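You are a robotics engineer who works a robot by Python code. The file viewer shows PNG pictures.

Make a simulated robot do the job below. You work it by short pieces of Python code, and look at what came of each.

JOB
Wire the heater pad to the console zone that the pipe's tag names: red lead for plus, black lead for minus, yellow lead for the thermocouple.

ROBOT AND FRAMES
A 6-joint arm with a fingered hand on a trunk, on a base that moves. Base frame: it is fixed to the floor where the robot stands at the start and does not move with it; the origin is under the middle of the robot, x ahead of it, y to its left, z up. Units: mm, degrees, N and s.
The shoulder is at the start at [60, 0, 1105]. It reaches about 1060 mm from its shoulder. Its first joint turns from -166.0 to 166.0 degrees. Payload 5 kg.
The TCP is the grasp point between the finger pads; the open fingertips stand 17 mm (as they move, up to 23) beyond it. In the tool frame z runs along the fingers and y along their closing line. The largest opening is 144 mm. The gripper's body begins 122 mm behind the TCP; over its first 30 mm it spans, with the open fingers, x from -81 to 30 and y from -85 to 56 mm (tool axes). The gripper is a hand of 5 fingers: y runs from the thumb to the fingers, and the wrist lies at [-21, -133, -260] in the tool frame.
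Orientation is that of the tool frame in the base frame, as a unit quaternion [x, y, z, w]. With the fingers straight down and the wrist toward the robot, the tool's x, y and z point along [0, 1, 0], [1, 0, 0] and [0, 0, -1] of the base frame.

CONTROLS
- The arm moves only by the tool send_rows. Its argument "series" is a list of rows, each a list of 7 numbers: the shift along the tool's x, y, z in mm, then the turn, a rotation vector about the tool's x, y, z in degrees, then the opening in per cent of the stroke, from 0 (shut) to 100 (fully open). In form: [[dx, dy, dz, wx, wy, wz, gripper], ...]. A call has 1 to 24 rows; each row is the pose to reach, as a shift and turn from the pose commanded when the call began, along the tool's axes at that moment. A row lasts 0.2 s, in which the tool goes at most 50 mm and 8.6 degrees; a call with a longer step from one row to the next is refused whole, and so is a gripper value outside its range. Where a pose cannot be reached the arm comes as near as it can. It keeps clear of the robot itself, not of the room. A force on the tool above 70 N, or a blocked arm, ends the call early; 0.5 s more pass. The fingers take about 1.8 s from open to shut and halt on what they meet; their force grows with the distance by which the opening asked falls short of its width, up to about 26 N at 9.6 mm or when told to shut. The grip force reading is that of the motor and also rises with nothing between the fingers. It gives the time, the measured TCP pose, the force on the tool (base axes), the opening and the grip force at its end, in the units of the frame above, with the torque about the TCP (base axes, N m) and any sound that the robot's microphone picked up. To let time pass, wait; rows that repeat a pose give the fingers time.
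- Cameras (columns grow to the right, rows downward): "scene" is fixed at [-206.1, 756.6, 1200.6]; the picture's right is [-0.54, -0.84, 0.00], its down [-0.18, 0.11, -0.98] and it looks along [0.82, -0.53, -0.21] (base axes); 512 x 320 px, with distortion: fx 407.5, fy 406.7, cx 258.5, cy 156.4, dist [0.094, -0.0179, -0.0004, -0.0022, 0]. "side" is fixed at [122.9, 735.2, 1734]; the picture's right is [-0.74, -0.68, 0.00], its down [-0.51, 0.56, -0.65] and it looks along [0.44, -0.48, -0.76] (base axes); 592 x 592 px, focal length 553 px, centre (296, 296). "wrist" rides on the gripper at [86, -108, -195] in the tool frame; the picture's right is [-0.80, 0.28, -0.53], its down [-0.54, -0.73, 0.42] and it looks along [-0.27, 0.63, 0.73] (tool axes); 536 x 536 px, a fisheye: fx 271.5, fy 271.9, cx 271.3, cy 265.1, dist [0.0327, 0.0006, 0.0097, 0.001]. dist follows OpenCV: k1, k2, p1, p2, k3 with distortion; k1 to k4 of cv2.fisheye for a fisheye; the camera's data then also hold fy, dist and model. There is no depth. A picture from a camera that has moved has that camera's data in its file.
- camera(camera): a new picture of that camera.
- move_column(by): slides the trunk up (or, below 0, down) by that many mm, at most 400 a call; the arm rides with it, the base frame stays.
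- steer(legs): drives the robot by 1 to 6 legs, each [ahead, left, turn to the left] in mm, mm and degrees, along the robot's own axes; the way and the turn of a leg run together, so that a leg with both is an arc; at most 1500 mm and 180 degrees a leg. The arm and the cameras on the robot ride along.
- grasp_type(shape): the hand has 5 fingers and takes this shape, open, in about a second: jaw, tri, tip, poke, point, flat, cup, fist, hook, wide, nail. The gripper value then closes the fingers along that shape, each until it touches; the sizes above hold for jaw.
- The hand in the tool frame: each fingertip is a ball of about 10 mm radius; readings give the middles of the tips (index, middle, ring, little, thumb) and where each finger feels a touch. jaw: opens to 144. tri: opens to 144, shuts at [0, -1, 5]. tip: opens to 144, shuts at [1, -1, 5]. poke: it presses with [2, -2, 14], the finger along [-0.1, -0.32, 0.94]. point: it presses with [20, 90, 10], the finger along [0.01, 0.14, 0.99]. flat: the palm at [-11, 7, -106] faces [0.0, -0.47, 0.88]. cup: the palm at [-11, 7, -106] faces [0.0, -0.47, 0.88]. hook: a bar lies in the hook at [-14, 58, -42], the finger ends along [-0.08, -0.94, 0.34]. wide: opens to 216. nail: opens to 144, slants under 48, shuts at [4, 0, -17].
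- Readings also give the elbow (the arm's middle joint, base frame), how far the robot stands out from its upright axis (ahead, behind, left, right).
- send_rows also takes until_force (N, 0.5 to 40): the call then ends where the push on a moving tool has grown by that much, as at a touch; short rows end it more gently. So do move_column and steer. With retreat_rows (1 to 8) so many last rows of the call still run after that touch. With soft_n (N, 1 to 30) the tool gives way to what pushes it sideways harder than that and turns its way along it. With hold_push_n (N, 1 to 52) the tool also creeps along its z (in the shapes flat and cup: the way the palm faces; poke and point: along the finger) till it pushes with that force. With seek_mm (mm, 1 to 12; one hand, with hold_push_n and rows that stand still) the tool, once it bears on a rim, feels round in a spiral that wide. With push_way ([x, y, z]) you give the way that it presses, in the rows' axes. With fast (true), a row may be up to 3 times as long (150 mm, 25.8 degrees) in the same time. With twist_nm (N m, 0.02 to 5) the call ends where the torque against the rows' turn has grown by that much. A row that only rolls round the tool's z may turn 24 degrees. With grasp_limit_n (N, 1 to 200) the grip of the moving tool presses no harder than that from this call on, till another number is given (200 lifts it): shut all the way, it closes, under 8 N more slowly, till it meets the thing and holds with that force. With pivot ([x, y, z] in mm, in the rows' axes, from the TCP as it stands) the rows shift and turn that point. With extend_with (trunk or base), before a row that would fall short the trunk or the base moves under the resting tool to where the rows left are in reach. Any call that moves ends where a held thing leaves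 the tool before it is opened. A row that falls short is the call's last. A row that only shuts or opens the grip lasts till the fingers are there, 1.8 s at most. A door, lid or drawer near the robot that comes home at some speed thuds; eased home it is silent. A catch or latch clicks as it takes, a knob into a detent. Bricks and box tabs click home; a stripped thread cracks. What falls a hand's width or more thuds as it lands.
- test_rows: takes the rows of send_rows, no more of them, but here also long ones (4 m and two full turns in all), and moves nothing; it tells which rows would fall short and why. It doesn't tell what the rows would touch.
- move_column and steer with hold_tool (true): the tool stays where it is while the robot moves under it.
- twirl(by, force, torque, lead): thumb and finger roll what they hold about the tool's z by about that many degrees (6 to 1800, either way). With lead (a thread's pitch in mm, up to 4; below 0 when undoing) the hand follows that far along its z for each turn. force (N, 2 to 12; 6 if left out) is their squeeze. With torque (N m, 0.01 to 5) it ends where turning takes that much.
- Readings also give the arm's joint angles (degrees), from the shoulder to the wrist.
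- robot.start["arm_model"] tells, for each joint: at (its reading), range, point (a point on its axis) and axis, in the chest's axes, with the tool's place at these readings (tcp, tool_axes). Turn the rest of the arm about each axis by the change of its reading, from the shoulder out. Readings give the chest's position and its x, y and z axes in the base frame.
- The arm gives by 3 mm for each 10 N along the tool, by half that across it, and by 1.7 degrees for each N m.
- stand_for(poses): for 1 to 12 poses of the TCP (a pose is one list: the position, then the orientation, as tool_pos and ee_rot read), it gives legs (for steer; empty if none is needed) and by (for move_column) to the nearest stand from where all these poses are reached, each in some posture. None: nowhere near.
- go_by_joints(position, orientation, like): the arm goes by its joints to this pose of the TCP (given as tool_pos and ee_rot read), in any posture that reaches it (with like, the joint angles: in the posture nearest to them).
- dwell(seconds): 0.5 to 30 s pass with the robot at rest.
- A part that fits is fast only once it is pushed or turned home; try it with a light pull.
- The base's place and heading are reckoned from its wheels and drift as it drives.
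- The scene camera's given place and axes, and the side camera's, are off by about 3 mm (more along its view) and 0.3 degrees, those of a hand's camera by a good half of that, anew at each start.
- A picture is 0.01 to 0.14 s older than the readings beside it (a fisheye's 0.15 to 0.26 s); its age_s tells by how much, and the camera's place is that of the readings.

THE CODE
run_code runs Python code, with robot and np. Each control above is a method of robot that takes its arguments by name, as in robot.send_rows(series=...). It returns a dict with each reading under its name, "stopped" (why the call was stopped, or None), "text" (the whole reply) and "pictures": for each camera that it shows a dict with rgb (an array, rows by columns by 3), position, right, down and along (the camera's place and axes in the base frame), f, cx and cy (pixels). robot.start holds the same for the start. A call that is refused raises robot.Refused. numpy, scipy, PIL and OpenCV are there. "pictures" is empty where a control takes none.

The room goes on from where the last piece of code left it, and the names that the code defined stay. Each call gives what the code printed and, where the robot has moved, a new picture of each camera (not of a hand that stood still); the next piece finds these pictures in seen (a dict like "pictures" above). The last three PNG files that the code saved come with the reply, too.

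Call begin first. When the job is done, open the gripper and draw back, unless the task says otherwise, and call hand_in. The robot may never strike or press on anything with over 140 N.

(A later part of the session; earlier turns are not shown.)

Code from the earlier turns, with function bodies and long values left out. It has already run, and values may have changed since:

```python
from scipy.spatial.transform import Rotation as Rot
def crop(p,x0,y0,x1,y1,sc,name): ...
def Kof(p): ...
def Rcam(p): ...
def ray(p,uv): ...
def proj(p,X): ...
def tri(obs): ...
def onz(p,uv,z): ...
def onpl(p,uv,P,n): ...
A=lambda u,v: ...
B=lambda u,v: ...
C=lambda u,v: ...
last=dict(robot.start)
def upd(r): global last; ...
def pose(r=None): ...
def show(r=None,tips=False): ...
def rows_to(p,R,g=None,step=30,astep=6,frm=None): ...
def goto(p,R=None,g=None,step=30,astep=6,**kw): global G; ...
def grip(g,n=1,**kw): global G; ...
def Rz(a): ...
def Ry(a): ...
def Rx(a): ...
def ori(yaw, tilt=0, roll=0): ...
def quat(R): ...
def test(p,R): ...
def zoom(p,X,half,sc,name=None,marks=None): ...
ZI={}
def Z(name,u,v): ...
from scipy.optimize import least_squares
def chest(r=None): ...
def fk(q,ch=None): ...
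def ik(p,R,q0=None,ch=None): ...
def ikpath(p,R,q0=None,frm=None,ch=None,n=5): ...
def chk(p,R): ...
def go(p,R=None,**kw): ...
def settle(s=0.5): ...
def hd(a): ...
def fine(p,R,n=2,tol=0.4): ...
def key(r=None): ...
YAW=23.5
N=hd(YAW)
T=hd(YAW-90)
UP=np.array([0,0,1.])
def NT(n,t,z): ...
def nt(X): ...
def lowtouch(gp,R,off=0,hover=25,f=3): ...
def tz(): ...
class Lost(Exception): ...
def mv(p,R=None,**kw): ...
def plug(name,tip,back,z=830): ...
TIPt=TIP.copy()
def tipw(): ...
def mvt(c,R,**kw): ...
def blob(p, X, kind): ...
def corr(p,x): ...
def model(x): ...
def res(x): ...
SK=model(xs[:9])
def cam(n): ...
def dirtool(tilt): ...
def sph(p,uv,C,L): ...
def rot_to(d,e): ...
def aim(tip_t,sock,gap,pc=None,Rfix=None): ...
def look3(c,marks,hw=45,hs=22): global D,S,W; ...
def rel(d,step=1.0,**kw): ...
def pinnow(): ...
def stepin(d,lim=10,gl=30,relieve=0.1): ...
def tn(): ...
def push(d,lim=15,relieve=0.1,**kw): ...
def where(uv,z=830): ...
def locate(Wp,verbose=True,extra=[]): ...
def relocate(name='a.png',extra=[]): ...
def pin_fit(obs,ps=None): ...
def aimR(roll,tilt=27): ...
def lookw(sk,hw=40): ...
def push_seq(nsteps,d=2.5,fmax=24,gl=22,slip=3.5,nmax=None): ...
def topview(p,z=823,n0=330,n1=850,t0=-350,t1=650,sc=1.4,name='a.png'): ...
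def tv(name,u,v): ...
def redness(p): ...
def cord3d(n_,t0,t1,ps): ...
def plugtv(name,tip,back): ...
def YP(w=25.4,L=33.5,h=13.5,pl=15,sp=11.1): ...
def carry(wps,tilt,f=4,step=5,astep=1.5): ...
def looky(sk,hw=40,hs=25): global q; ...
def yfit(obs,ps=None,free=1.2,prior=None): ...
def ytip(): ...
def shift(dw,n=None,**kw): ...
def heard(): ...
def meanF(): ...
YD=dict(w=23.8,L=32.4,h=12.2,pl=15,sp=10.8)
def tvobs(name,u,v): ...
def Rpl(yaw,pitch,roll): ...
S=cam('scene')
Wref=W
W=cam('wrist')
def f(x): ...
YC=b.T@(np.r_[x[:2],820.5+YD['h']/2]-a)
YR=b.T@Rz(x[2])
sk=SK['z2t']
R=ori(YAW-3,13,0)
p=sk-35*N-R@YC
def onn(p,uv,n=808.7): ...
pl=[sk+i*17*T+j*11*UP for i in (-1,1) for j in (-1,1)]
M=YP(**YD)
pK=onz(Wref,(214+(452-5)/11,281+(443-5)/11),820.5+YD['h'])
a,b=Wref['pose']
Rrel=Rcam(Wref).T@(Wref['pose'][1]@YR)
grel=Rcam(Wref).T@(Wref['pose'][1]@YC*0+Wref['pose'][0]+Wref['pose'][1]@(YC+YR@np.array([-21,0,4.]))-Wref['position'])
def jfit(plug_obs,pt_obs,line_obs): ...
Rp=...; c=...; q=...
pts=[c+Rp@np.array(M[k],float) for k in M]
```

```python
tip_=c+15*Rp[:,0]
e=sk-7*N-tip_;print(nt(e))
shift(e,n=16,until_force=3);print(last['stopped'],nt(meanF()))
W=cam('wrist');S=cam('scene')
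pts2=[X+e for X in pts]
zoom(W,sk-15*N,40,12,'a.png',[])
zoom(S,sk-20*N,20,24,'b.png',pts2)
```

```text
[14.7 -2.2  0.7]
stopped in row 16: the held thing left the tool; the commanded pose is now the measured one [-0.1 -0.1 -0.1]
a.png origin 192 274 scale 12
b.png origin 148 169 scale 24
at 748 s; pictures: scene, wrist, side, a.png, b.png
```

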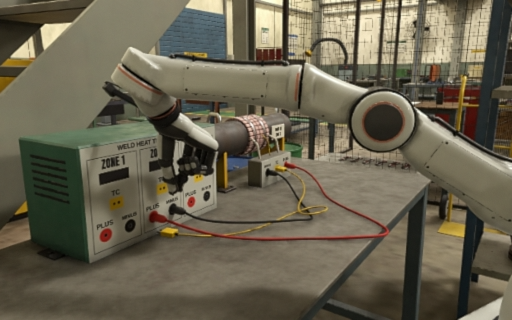

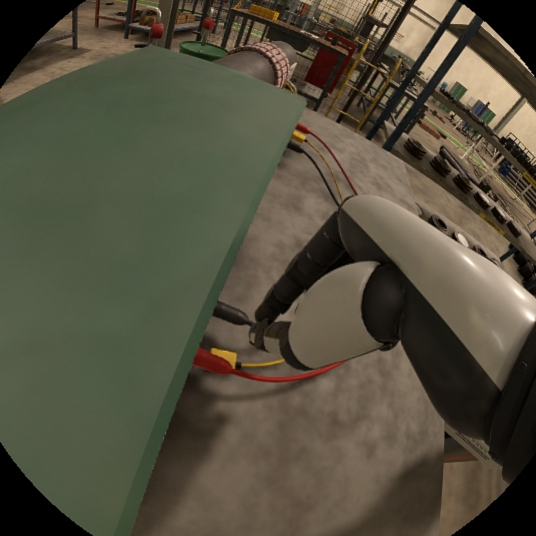

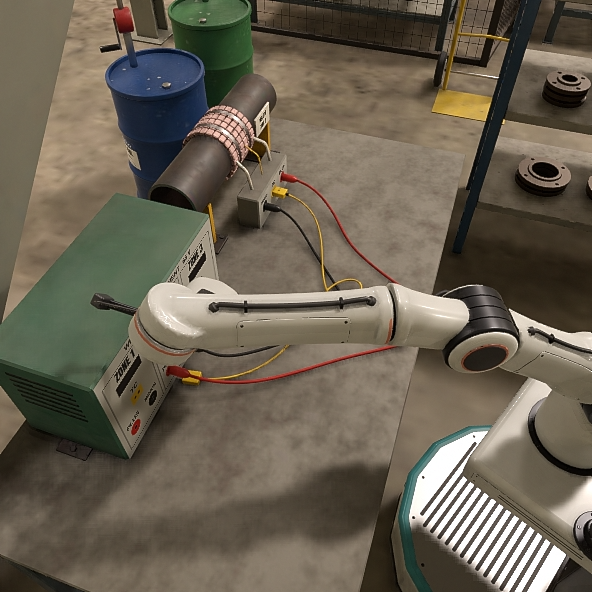

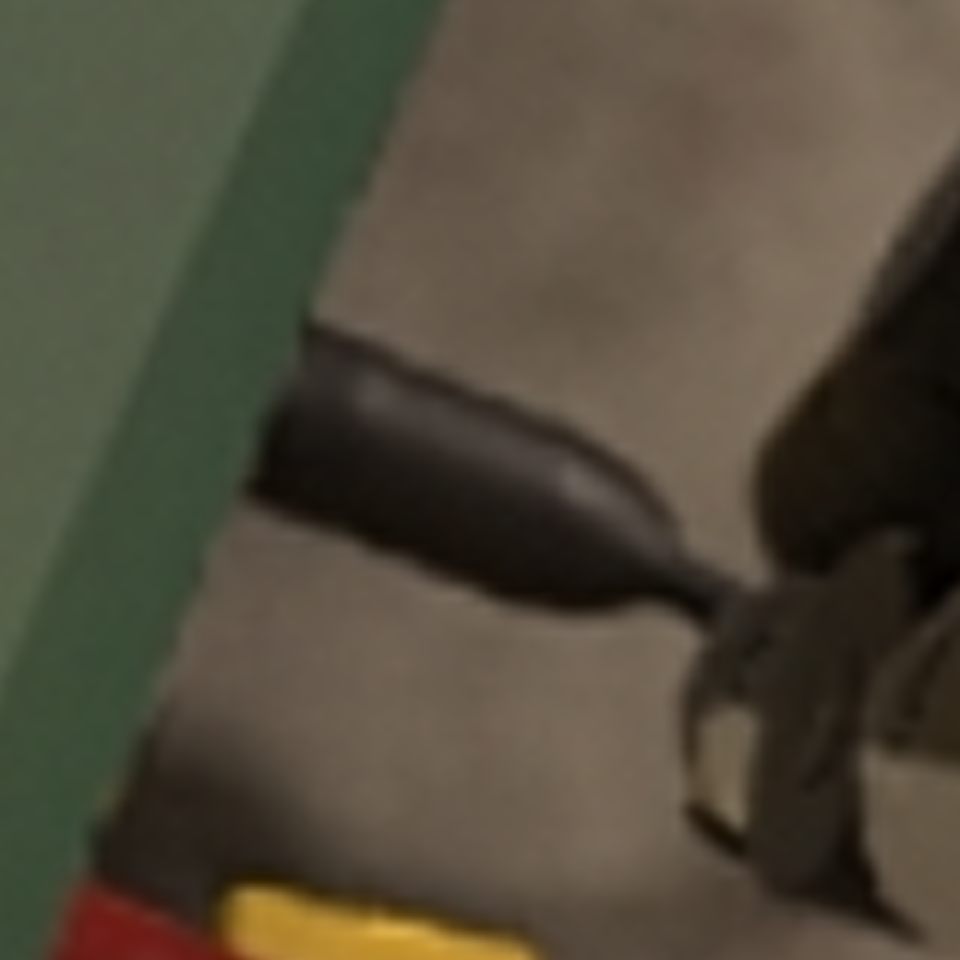

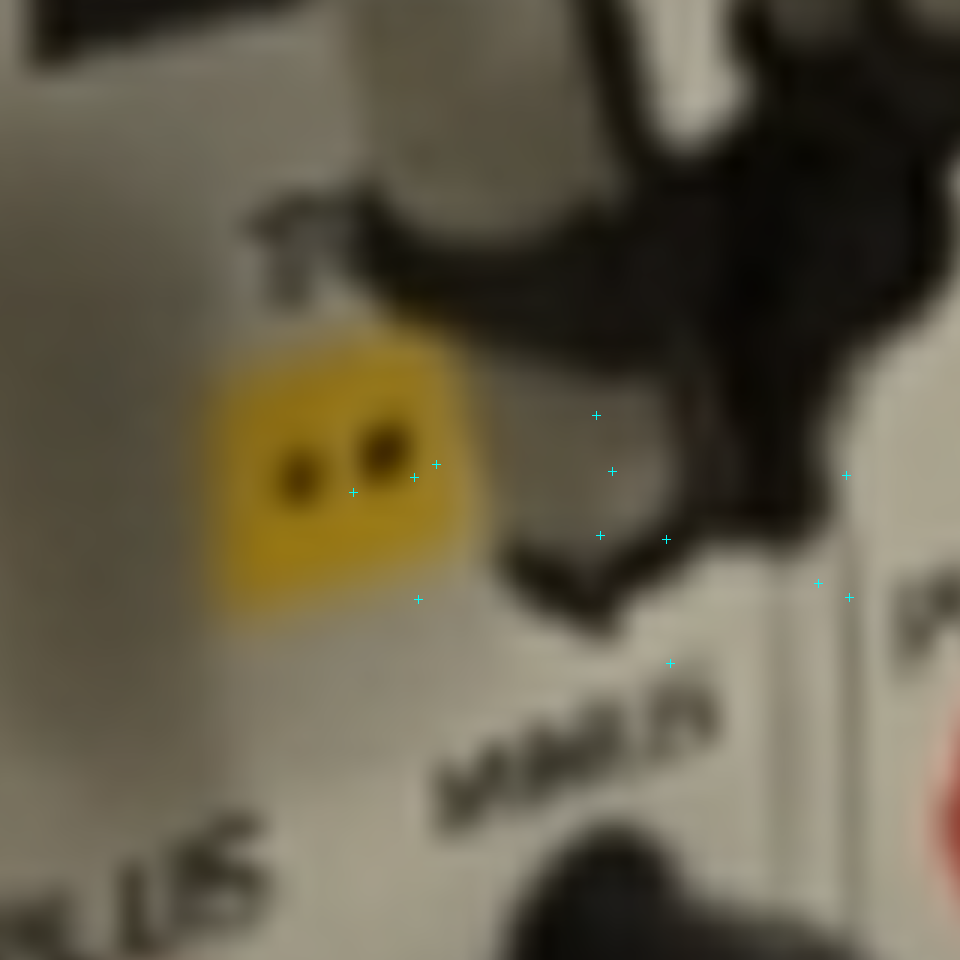

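```python
print(last['text'])
a,b=pose()
mv(a-60*N+10*UP,b,step=10)
grip(24,2,grasp_limit_n=12)
mvt(NT(690,-70,930),ori(45,25,10),step=15,astep=3);settle()
W=cam('wrist');S=cam('scene');D=cam('side')
topview(W,828,620,830,-250,-40,4.3,'a.png')
zoom(S,NT(770,-150,830),30,15,'b.png')
zoom(D,NT(770,-150,830),30,15,'c.png')
```

```text
time_s: 747.5
tool_pos: [647.1, 428.2, 936.6]
ee_rot: [0.978, 0.175, 0.113, -0.018]
wrist_force: [0.2, 0.2, 0.2]
mean force: [-0.14, 0.04, -0.1]
torque: [0.01, -0.02, -0.03]
width: 0.0
grasp_force: 26.2
shape: tip
fingertips: [[2.1, 7.0, 6.2], [-11.9, -5.3, -68.4], [-34.9, -9.9, -80.2], [-50.9, -10.7, -88.6], [-1.2, -9.0, 4.0]]
joint angles: [-48.5, 49.4, 0.0, 36.5, -82.9, 125.0, 73.5]
elbow: [255.9, 221.5, 1119.7]
trunk travel left (down, up): [-326.0, 264.0]
robot x, y, heading: [-1.2, 1.9, -0.0]
stands out: [671.0, 319.0, 585.0, 319.0]
chest position: [2.3, 0.8, 916.4]
chest axes: [[1.0, 0.0, -0.0011], [0.0, 1.0, -0.0019], [0.0011, 0.0019, 1.0]]
b.png origin 141 202 scale 15
c.png origin 164 348 scale 15
at 754 s; pictures: scene, wrist, side, a.png, b.png, c.png
```

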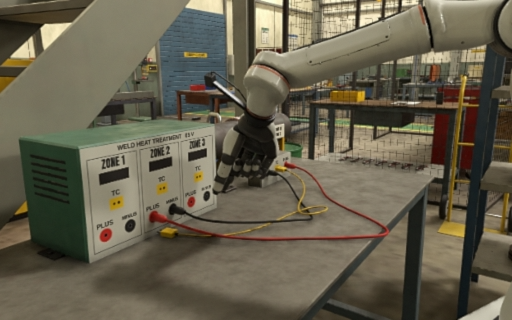

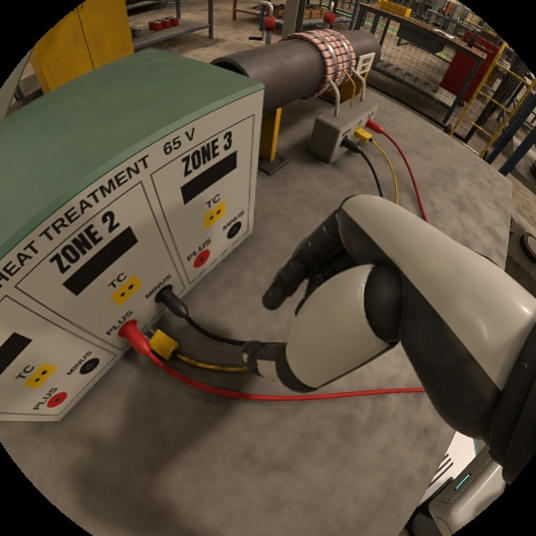

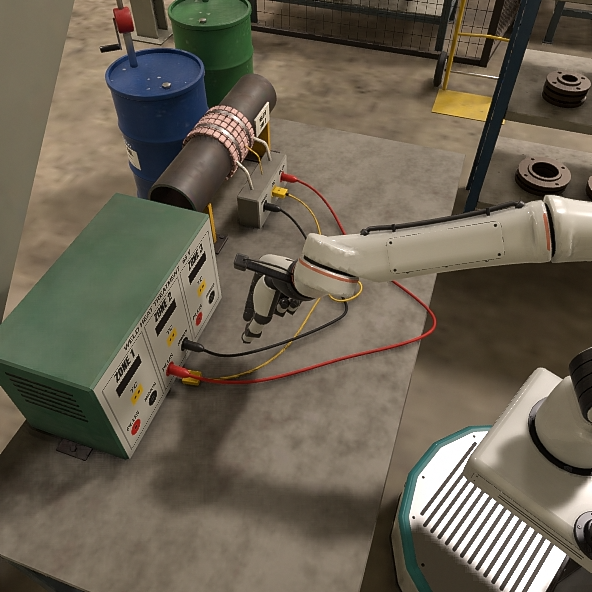

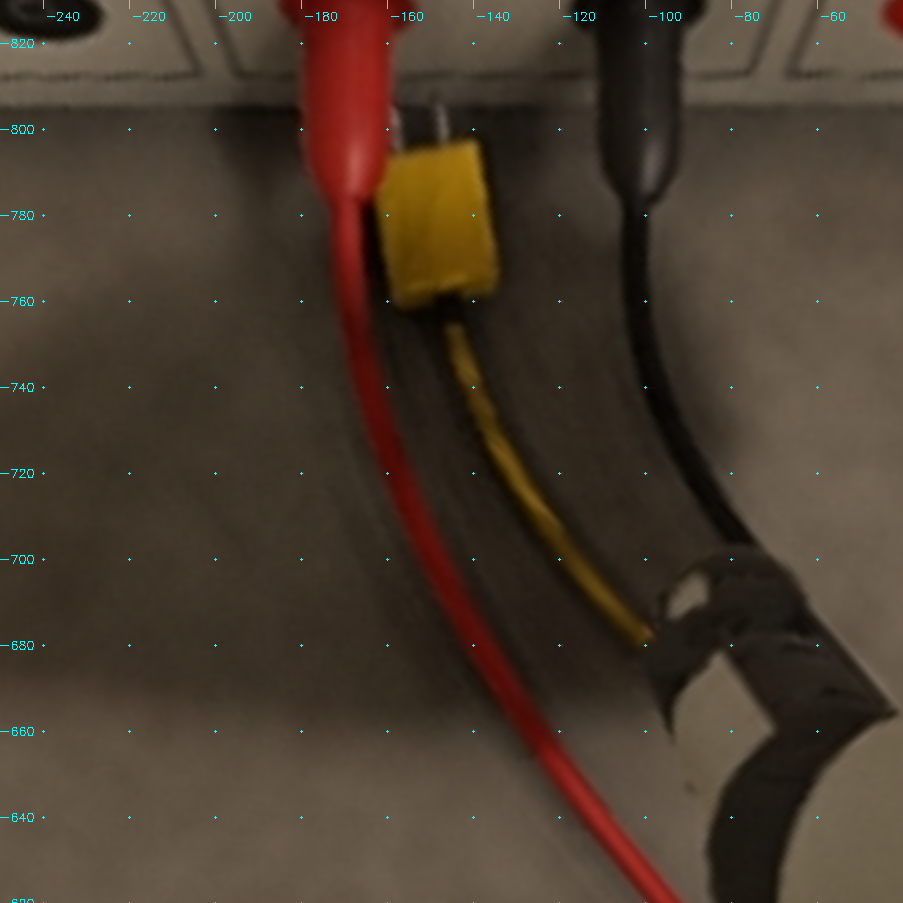

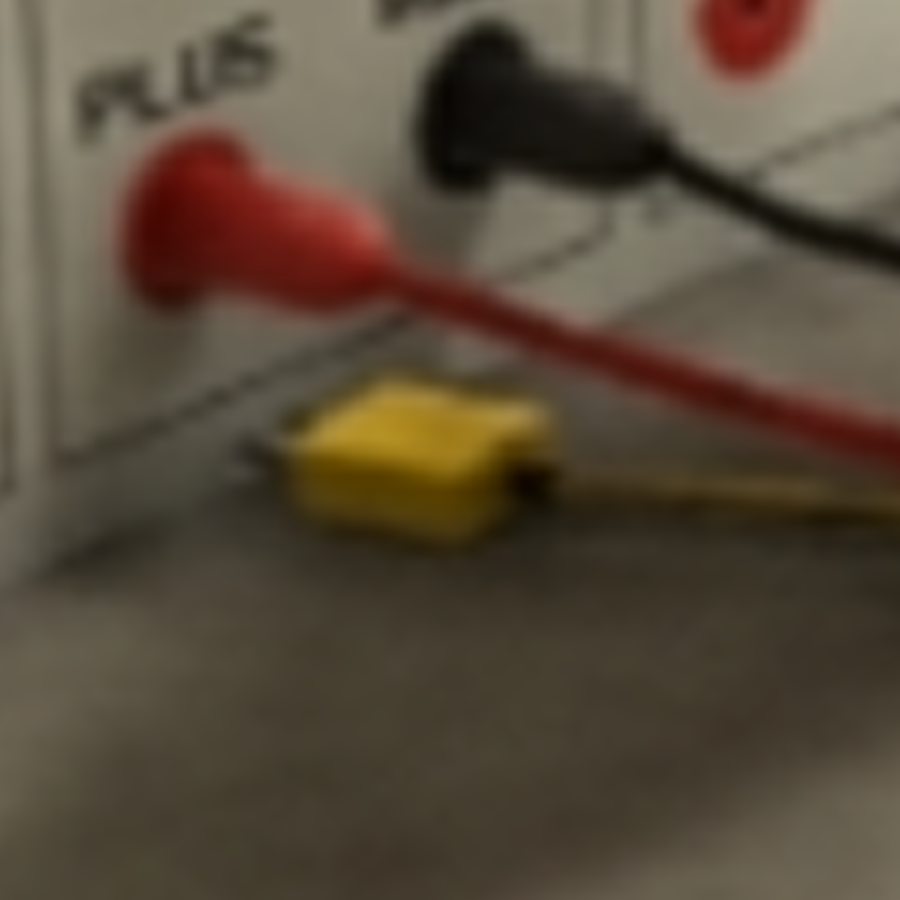

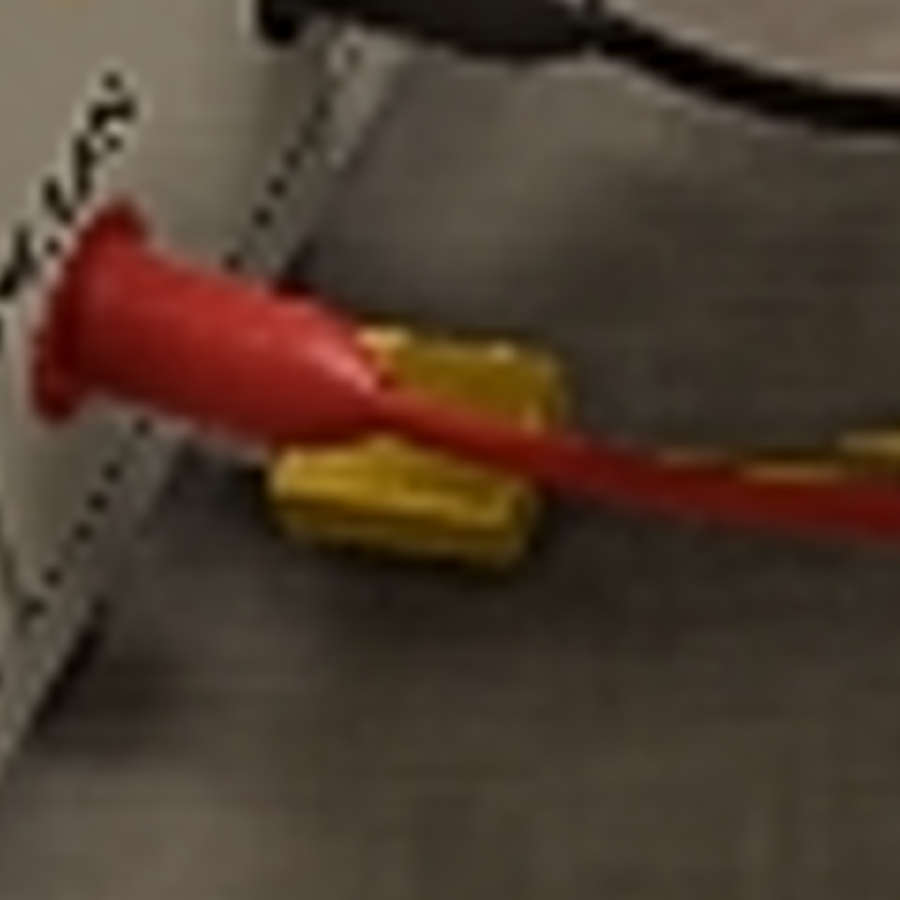

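```python
upd(robot.grasp_type(shape='poke'));G=100
print(last['text'])
R=ori(30,25,0);TIPp=np.array([2,-2,14.])
TIP=TIPp
mvt(NT(700,-120,900),R,step=10,astep=3);settle()
print(last['fingertips'],last['width'])
W=cam('wrist');S=cam('scene');D=cam('side')
zoom(S,NT(700,-120,920),55,8,'b.png')
zoom(D,NT(700,-120,900),55,8,'c.png')
topview(W,833,700,830,-210,-80,7,'a.png')
```

```text
time_s: 755.6
tool_pos: [602.1, 337.0, 935.3]
ee_rot: [0.906, 0.355, 0.166, -0.162]
wrist_force: [0.2, 0.8, 0.6]
torque: [0.0, 0.01, -0.01]
width: 0.0
grasp_force: 0.1
shape: poke
fingertips: [[1.3, 9.1, 7.1], [-12.4, -4.7, -64.0], [-36.0, -9.7, -75.1], [-54.1, -13.4, -80.9], [14.7, 1.0, -55.0]]
joint angles: [-38.8, 8.2, 0.0, 98.4, -49.2, 61.8, 92.8]
elbow: [131.6, 56.8, 1263.4]
trunk travel left (down, up): [-326.0, 264.0]
robot x, y, heading: [-1.2, 1.9, -0.0]
stands out: [639.0, 319.0, 406.0, 319.0]
chest position: [1.5, 2.1, 915.2]
chest axes: [[1.0, 0.0001, -0.0007], [-0.0001, 1.0, -0.0012], [0.0007, 0.0012, 1.0]]
[[3.2, 0.3, 4.1], [-13.9, -5.1, -65.9], [-35.9, -10.4, -77.5], [-52.6, -11.9, -87.4], [9.1, -5.1, -58.3]] 0.0
b.png origin 147 141 scale 8
c.png origin 176 300 scale 8
at 758 s; pictures: scene, wrist, side, b.png, c.png, a.png
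```

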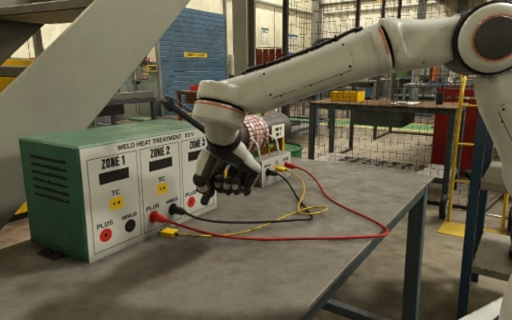

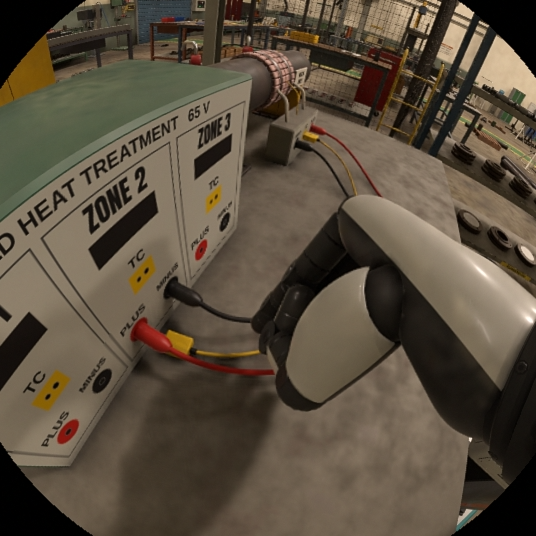

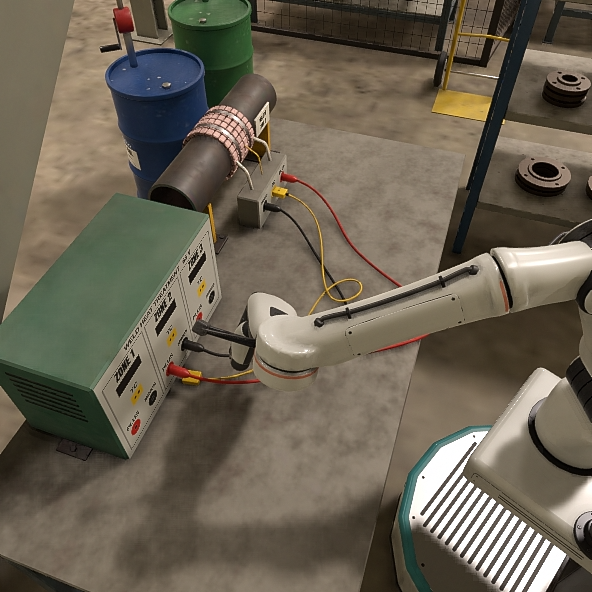

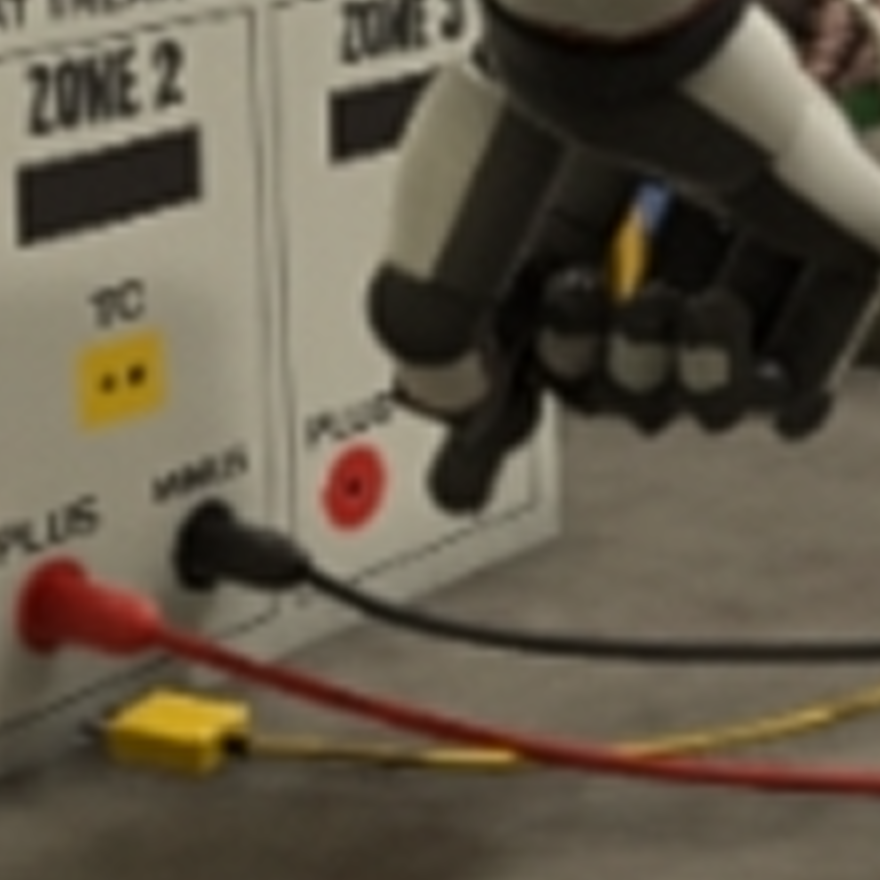

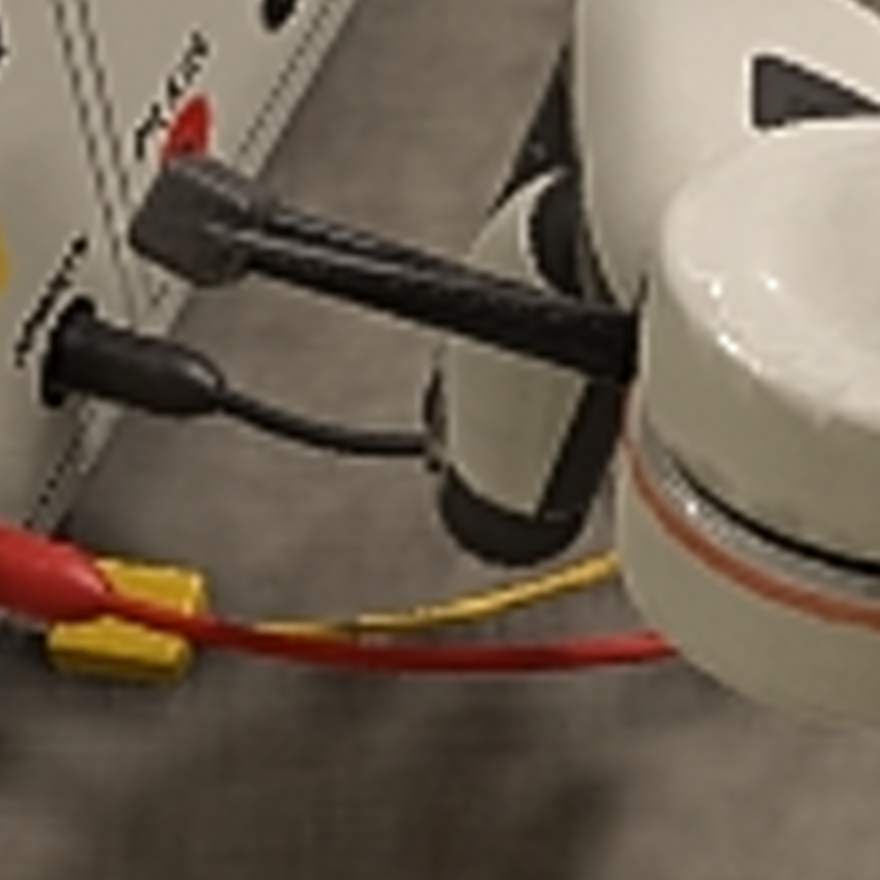

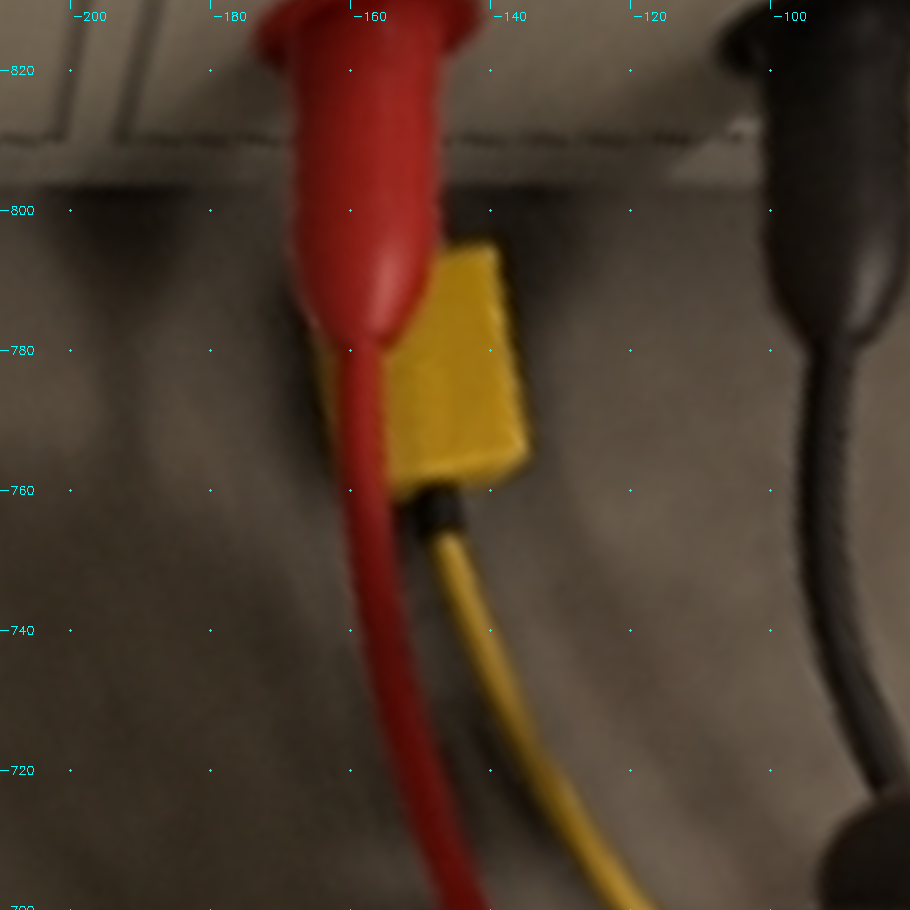

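```python
TIP=np.array([3.2,0.3,4.1])
R=ori(25,26,-5)
mvt(NT(745,-138,885),R,step=8,astep=2,until_force=3)
mvt(NT(765,-143,858),R,step=3,until_force=3)
mvt(NT(772,-145,849),R,step=2,until_force=3);tn()
shift(-10*UP,n=16,until_force=2.5);F=meanF();print(nt(F));tn();tz()
look3(NT(772,-145,835),[],45,25)
```

```text
pinch nt [ 771.9 -145.3  848.3] F [ 0.1  0.  -0.4] Tq [14. 17.  0.] gf 0.1 w 0.0 [3.2, 0.3, 4.1] [9.1, -5.1, -58.3] [] None
[ 0.2 -0.5  0.9]
pinch nt [ 772.7 -145.1  843.5] F [ 0.4 -0.2 -0.2] Tq [18.  8. 10.] gf 0.0 w 0.0 [2.7, -1.8, 3.4] [9.1, -5.1, -58.3] [] None
touch world [array([649.6, 437.8, 832.4])]
a.png origin 216 282 scale 10
b.png origin 146 204 scale 18
c.png origin 169 349 scale 18
at 768 s; pictures: scene, wrist, side, a.png, b.png, c.png
```

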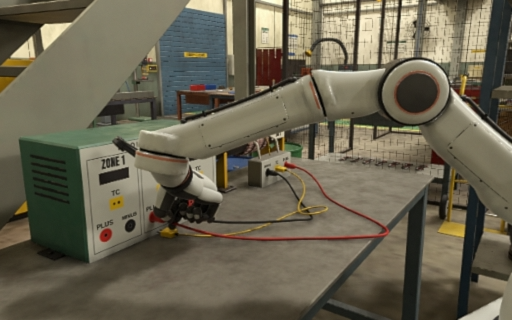

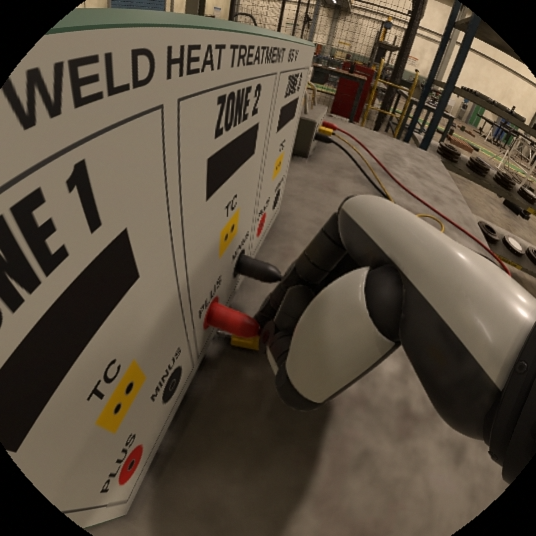

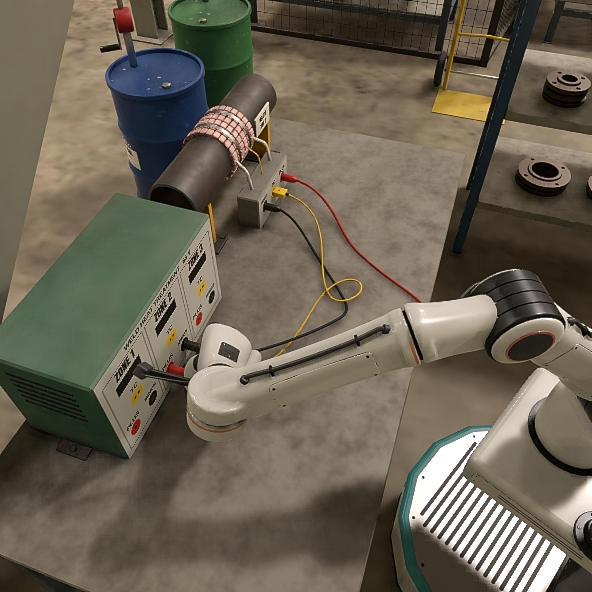

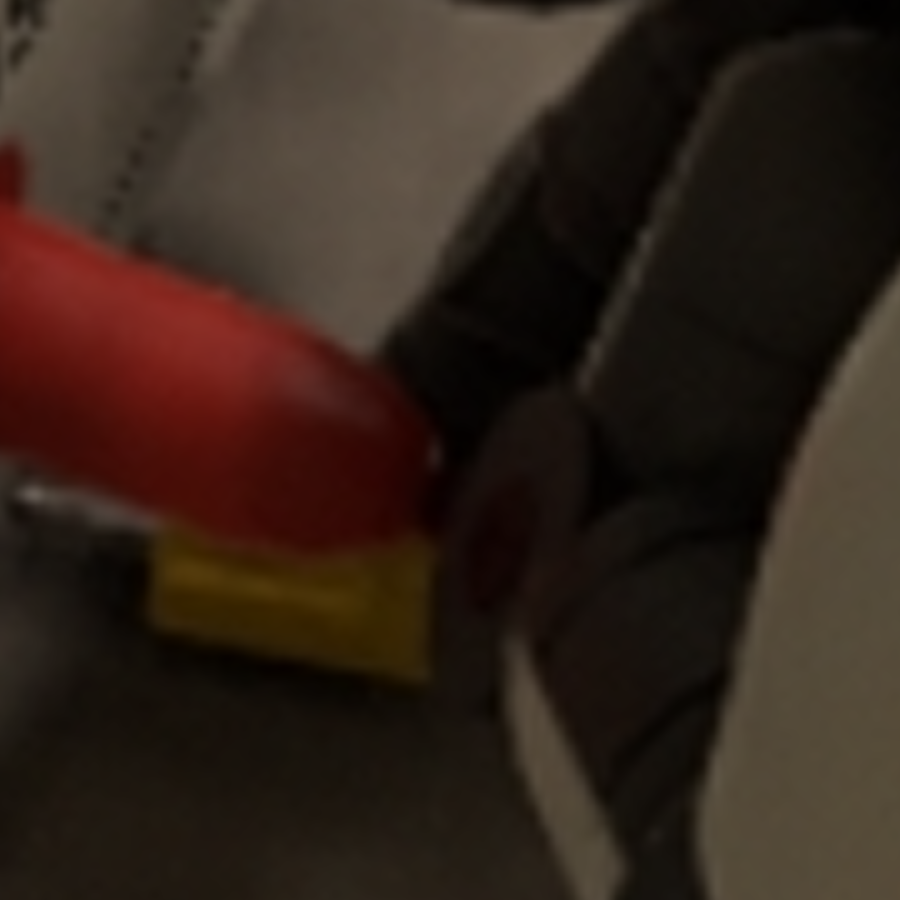

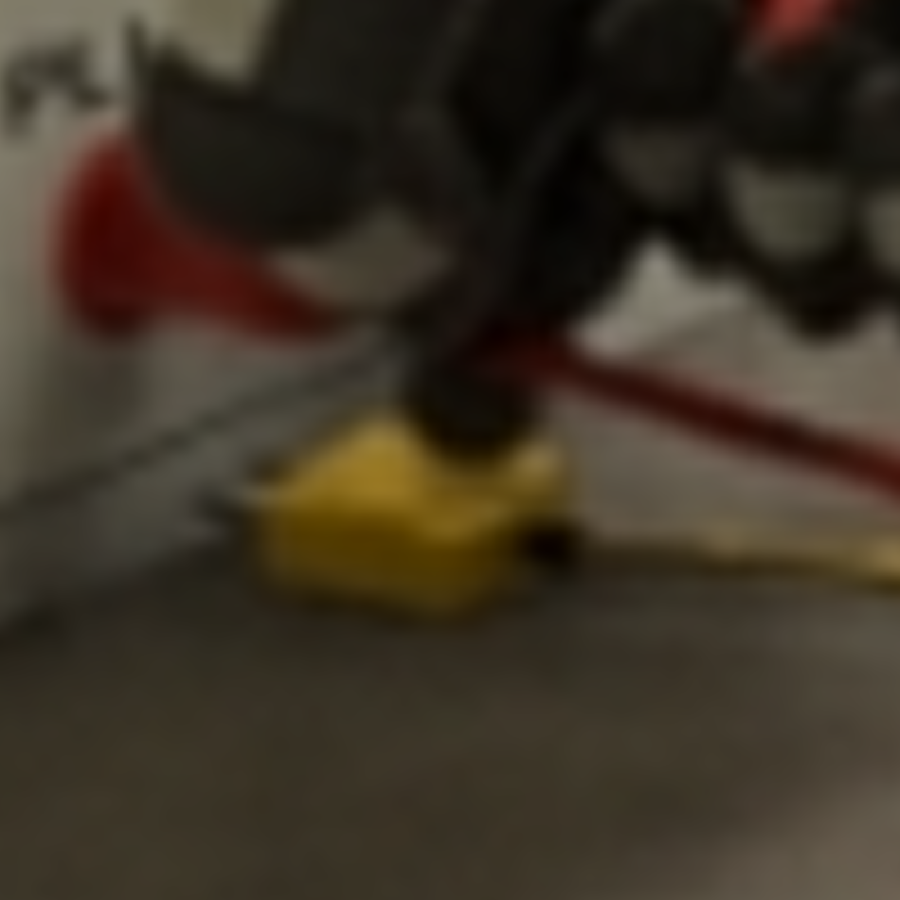

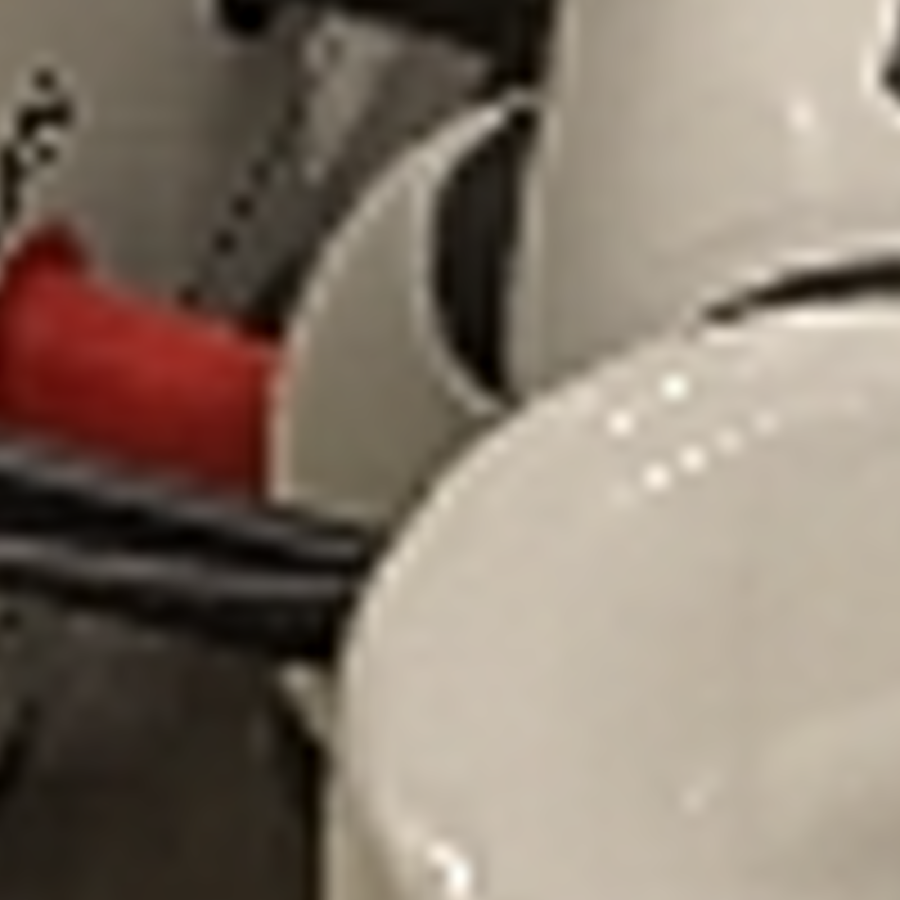

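```python
for i in range(3):
    if F[2]<2.2: shift(-0.7*UP);F=meanF();print(nt(F))
shift(-15*N+3*T,n=12);F=meanF();print(nt(F));tn();tz()
S=cam('scene');zoom(S,NT(772,-145,835),25,18,'b.png')
```

```text
[0.1 0.4 2.3]
[ 0.1 -0.  -0.1]
pinch nt [ 756.7 -142.4  844.3] F [ 0.2 -0.   0.7] Tq [14. 17. 40.] gf 0.0 w 0.0 [3.3, 1.1, 3.9] [9.1, -5.1, -58.3] [] None
b.png origin 146 204 scale 18
at 772 s; pictures: scene, wrist, side, b.png
```

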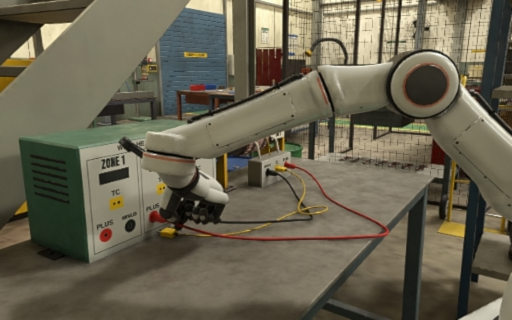

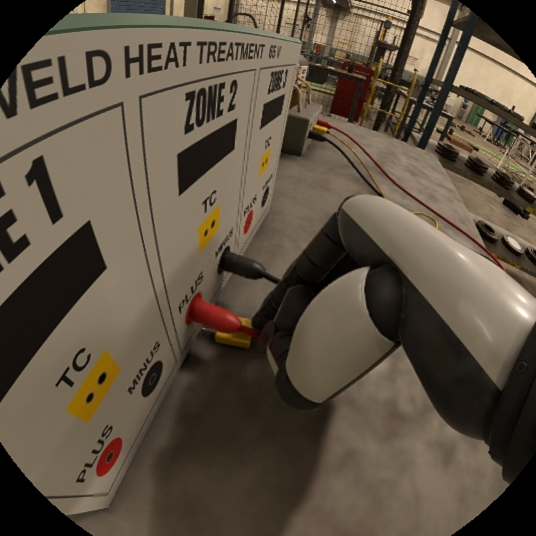

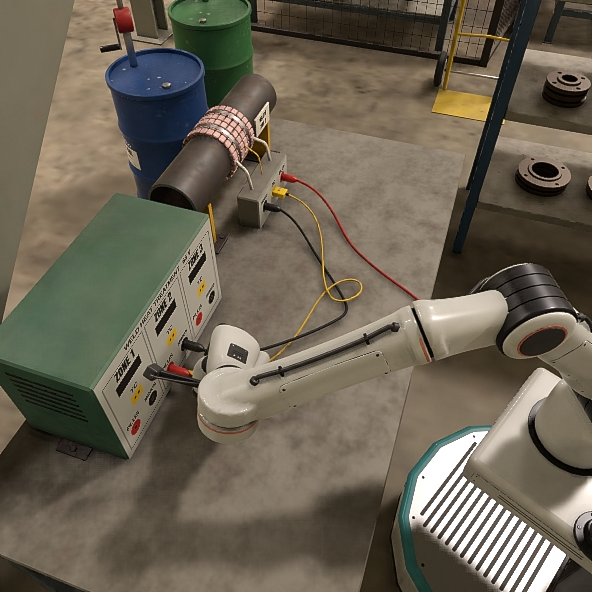

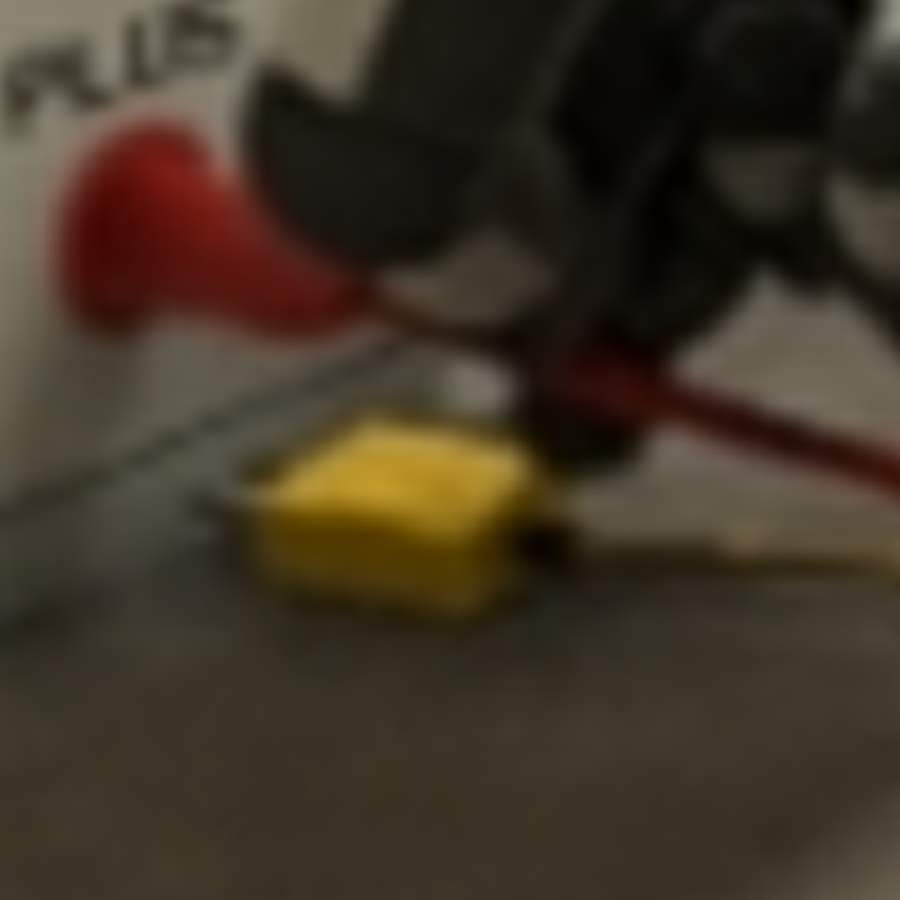

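```python
rel(30*UP-15*N,step=5,until_force=3)
mvt(NT(690,-110,930),ori(30,25,0),step=15,astep=3)
upd(robot.grasp_type(shape='tip'));TIP=TIPt;grip(20,2)
mvt(NT(620,100,950),ori(80,15,0),step=20,astep=5)
mvt(NT(600,230,930),ori(113,15,0),step=20,astep=5);settle()
W=cam('wrist');S=cam('scene');D=cam('side')
topview(W,828,420,830,-220,330,1.9,'a.png')
zoom(S,NT(640,20,835),95,5,'b.png')
zoom(D,NT(640,20,835),95,5,'c.png')
```

```text
b.png origin 164 124 scale 5
c.png origin 194 232 scale 5
at 785 s; pictures: scene, wrist, side, a.png, b.png, c.png
```

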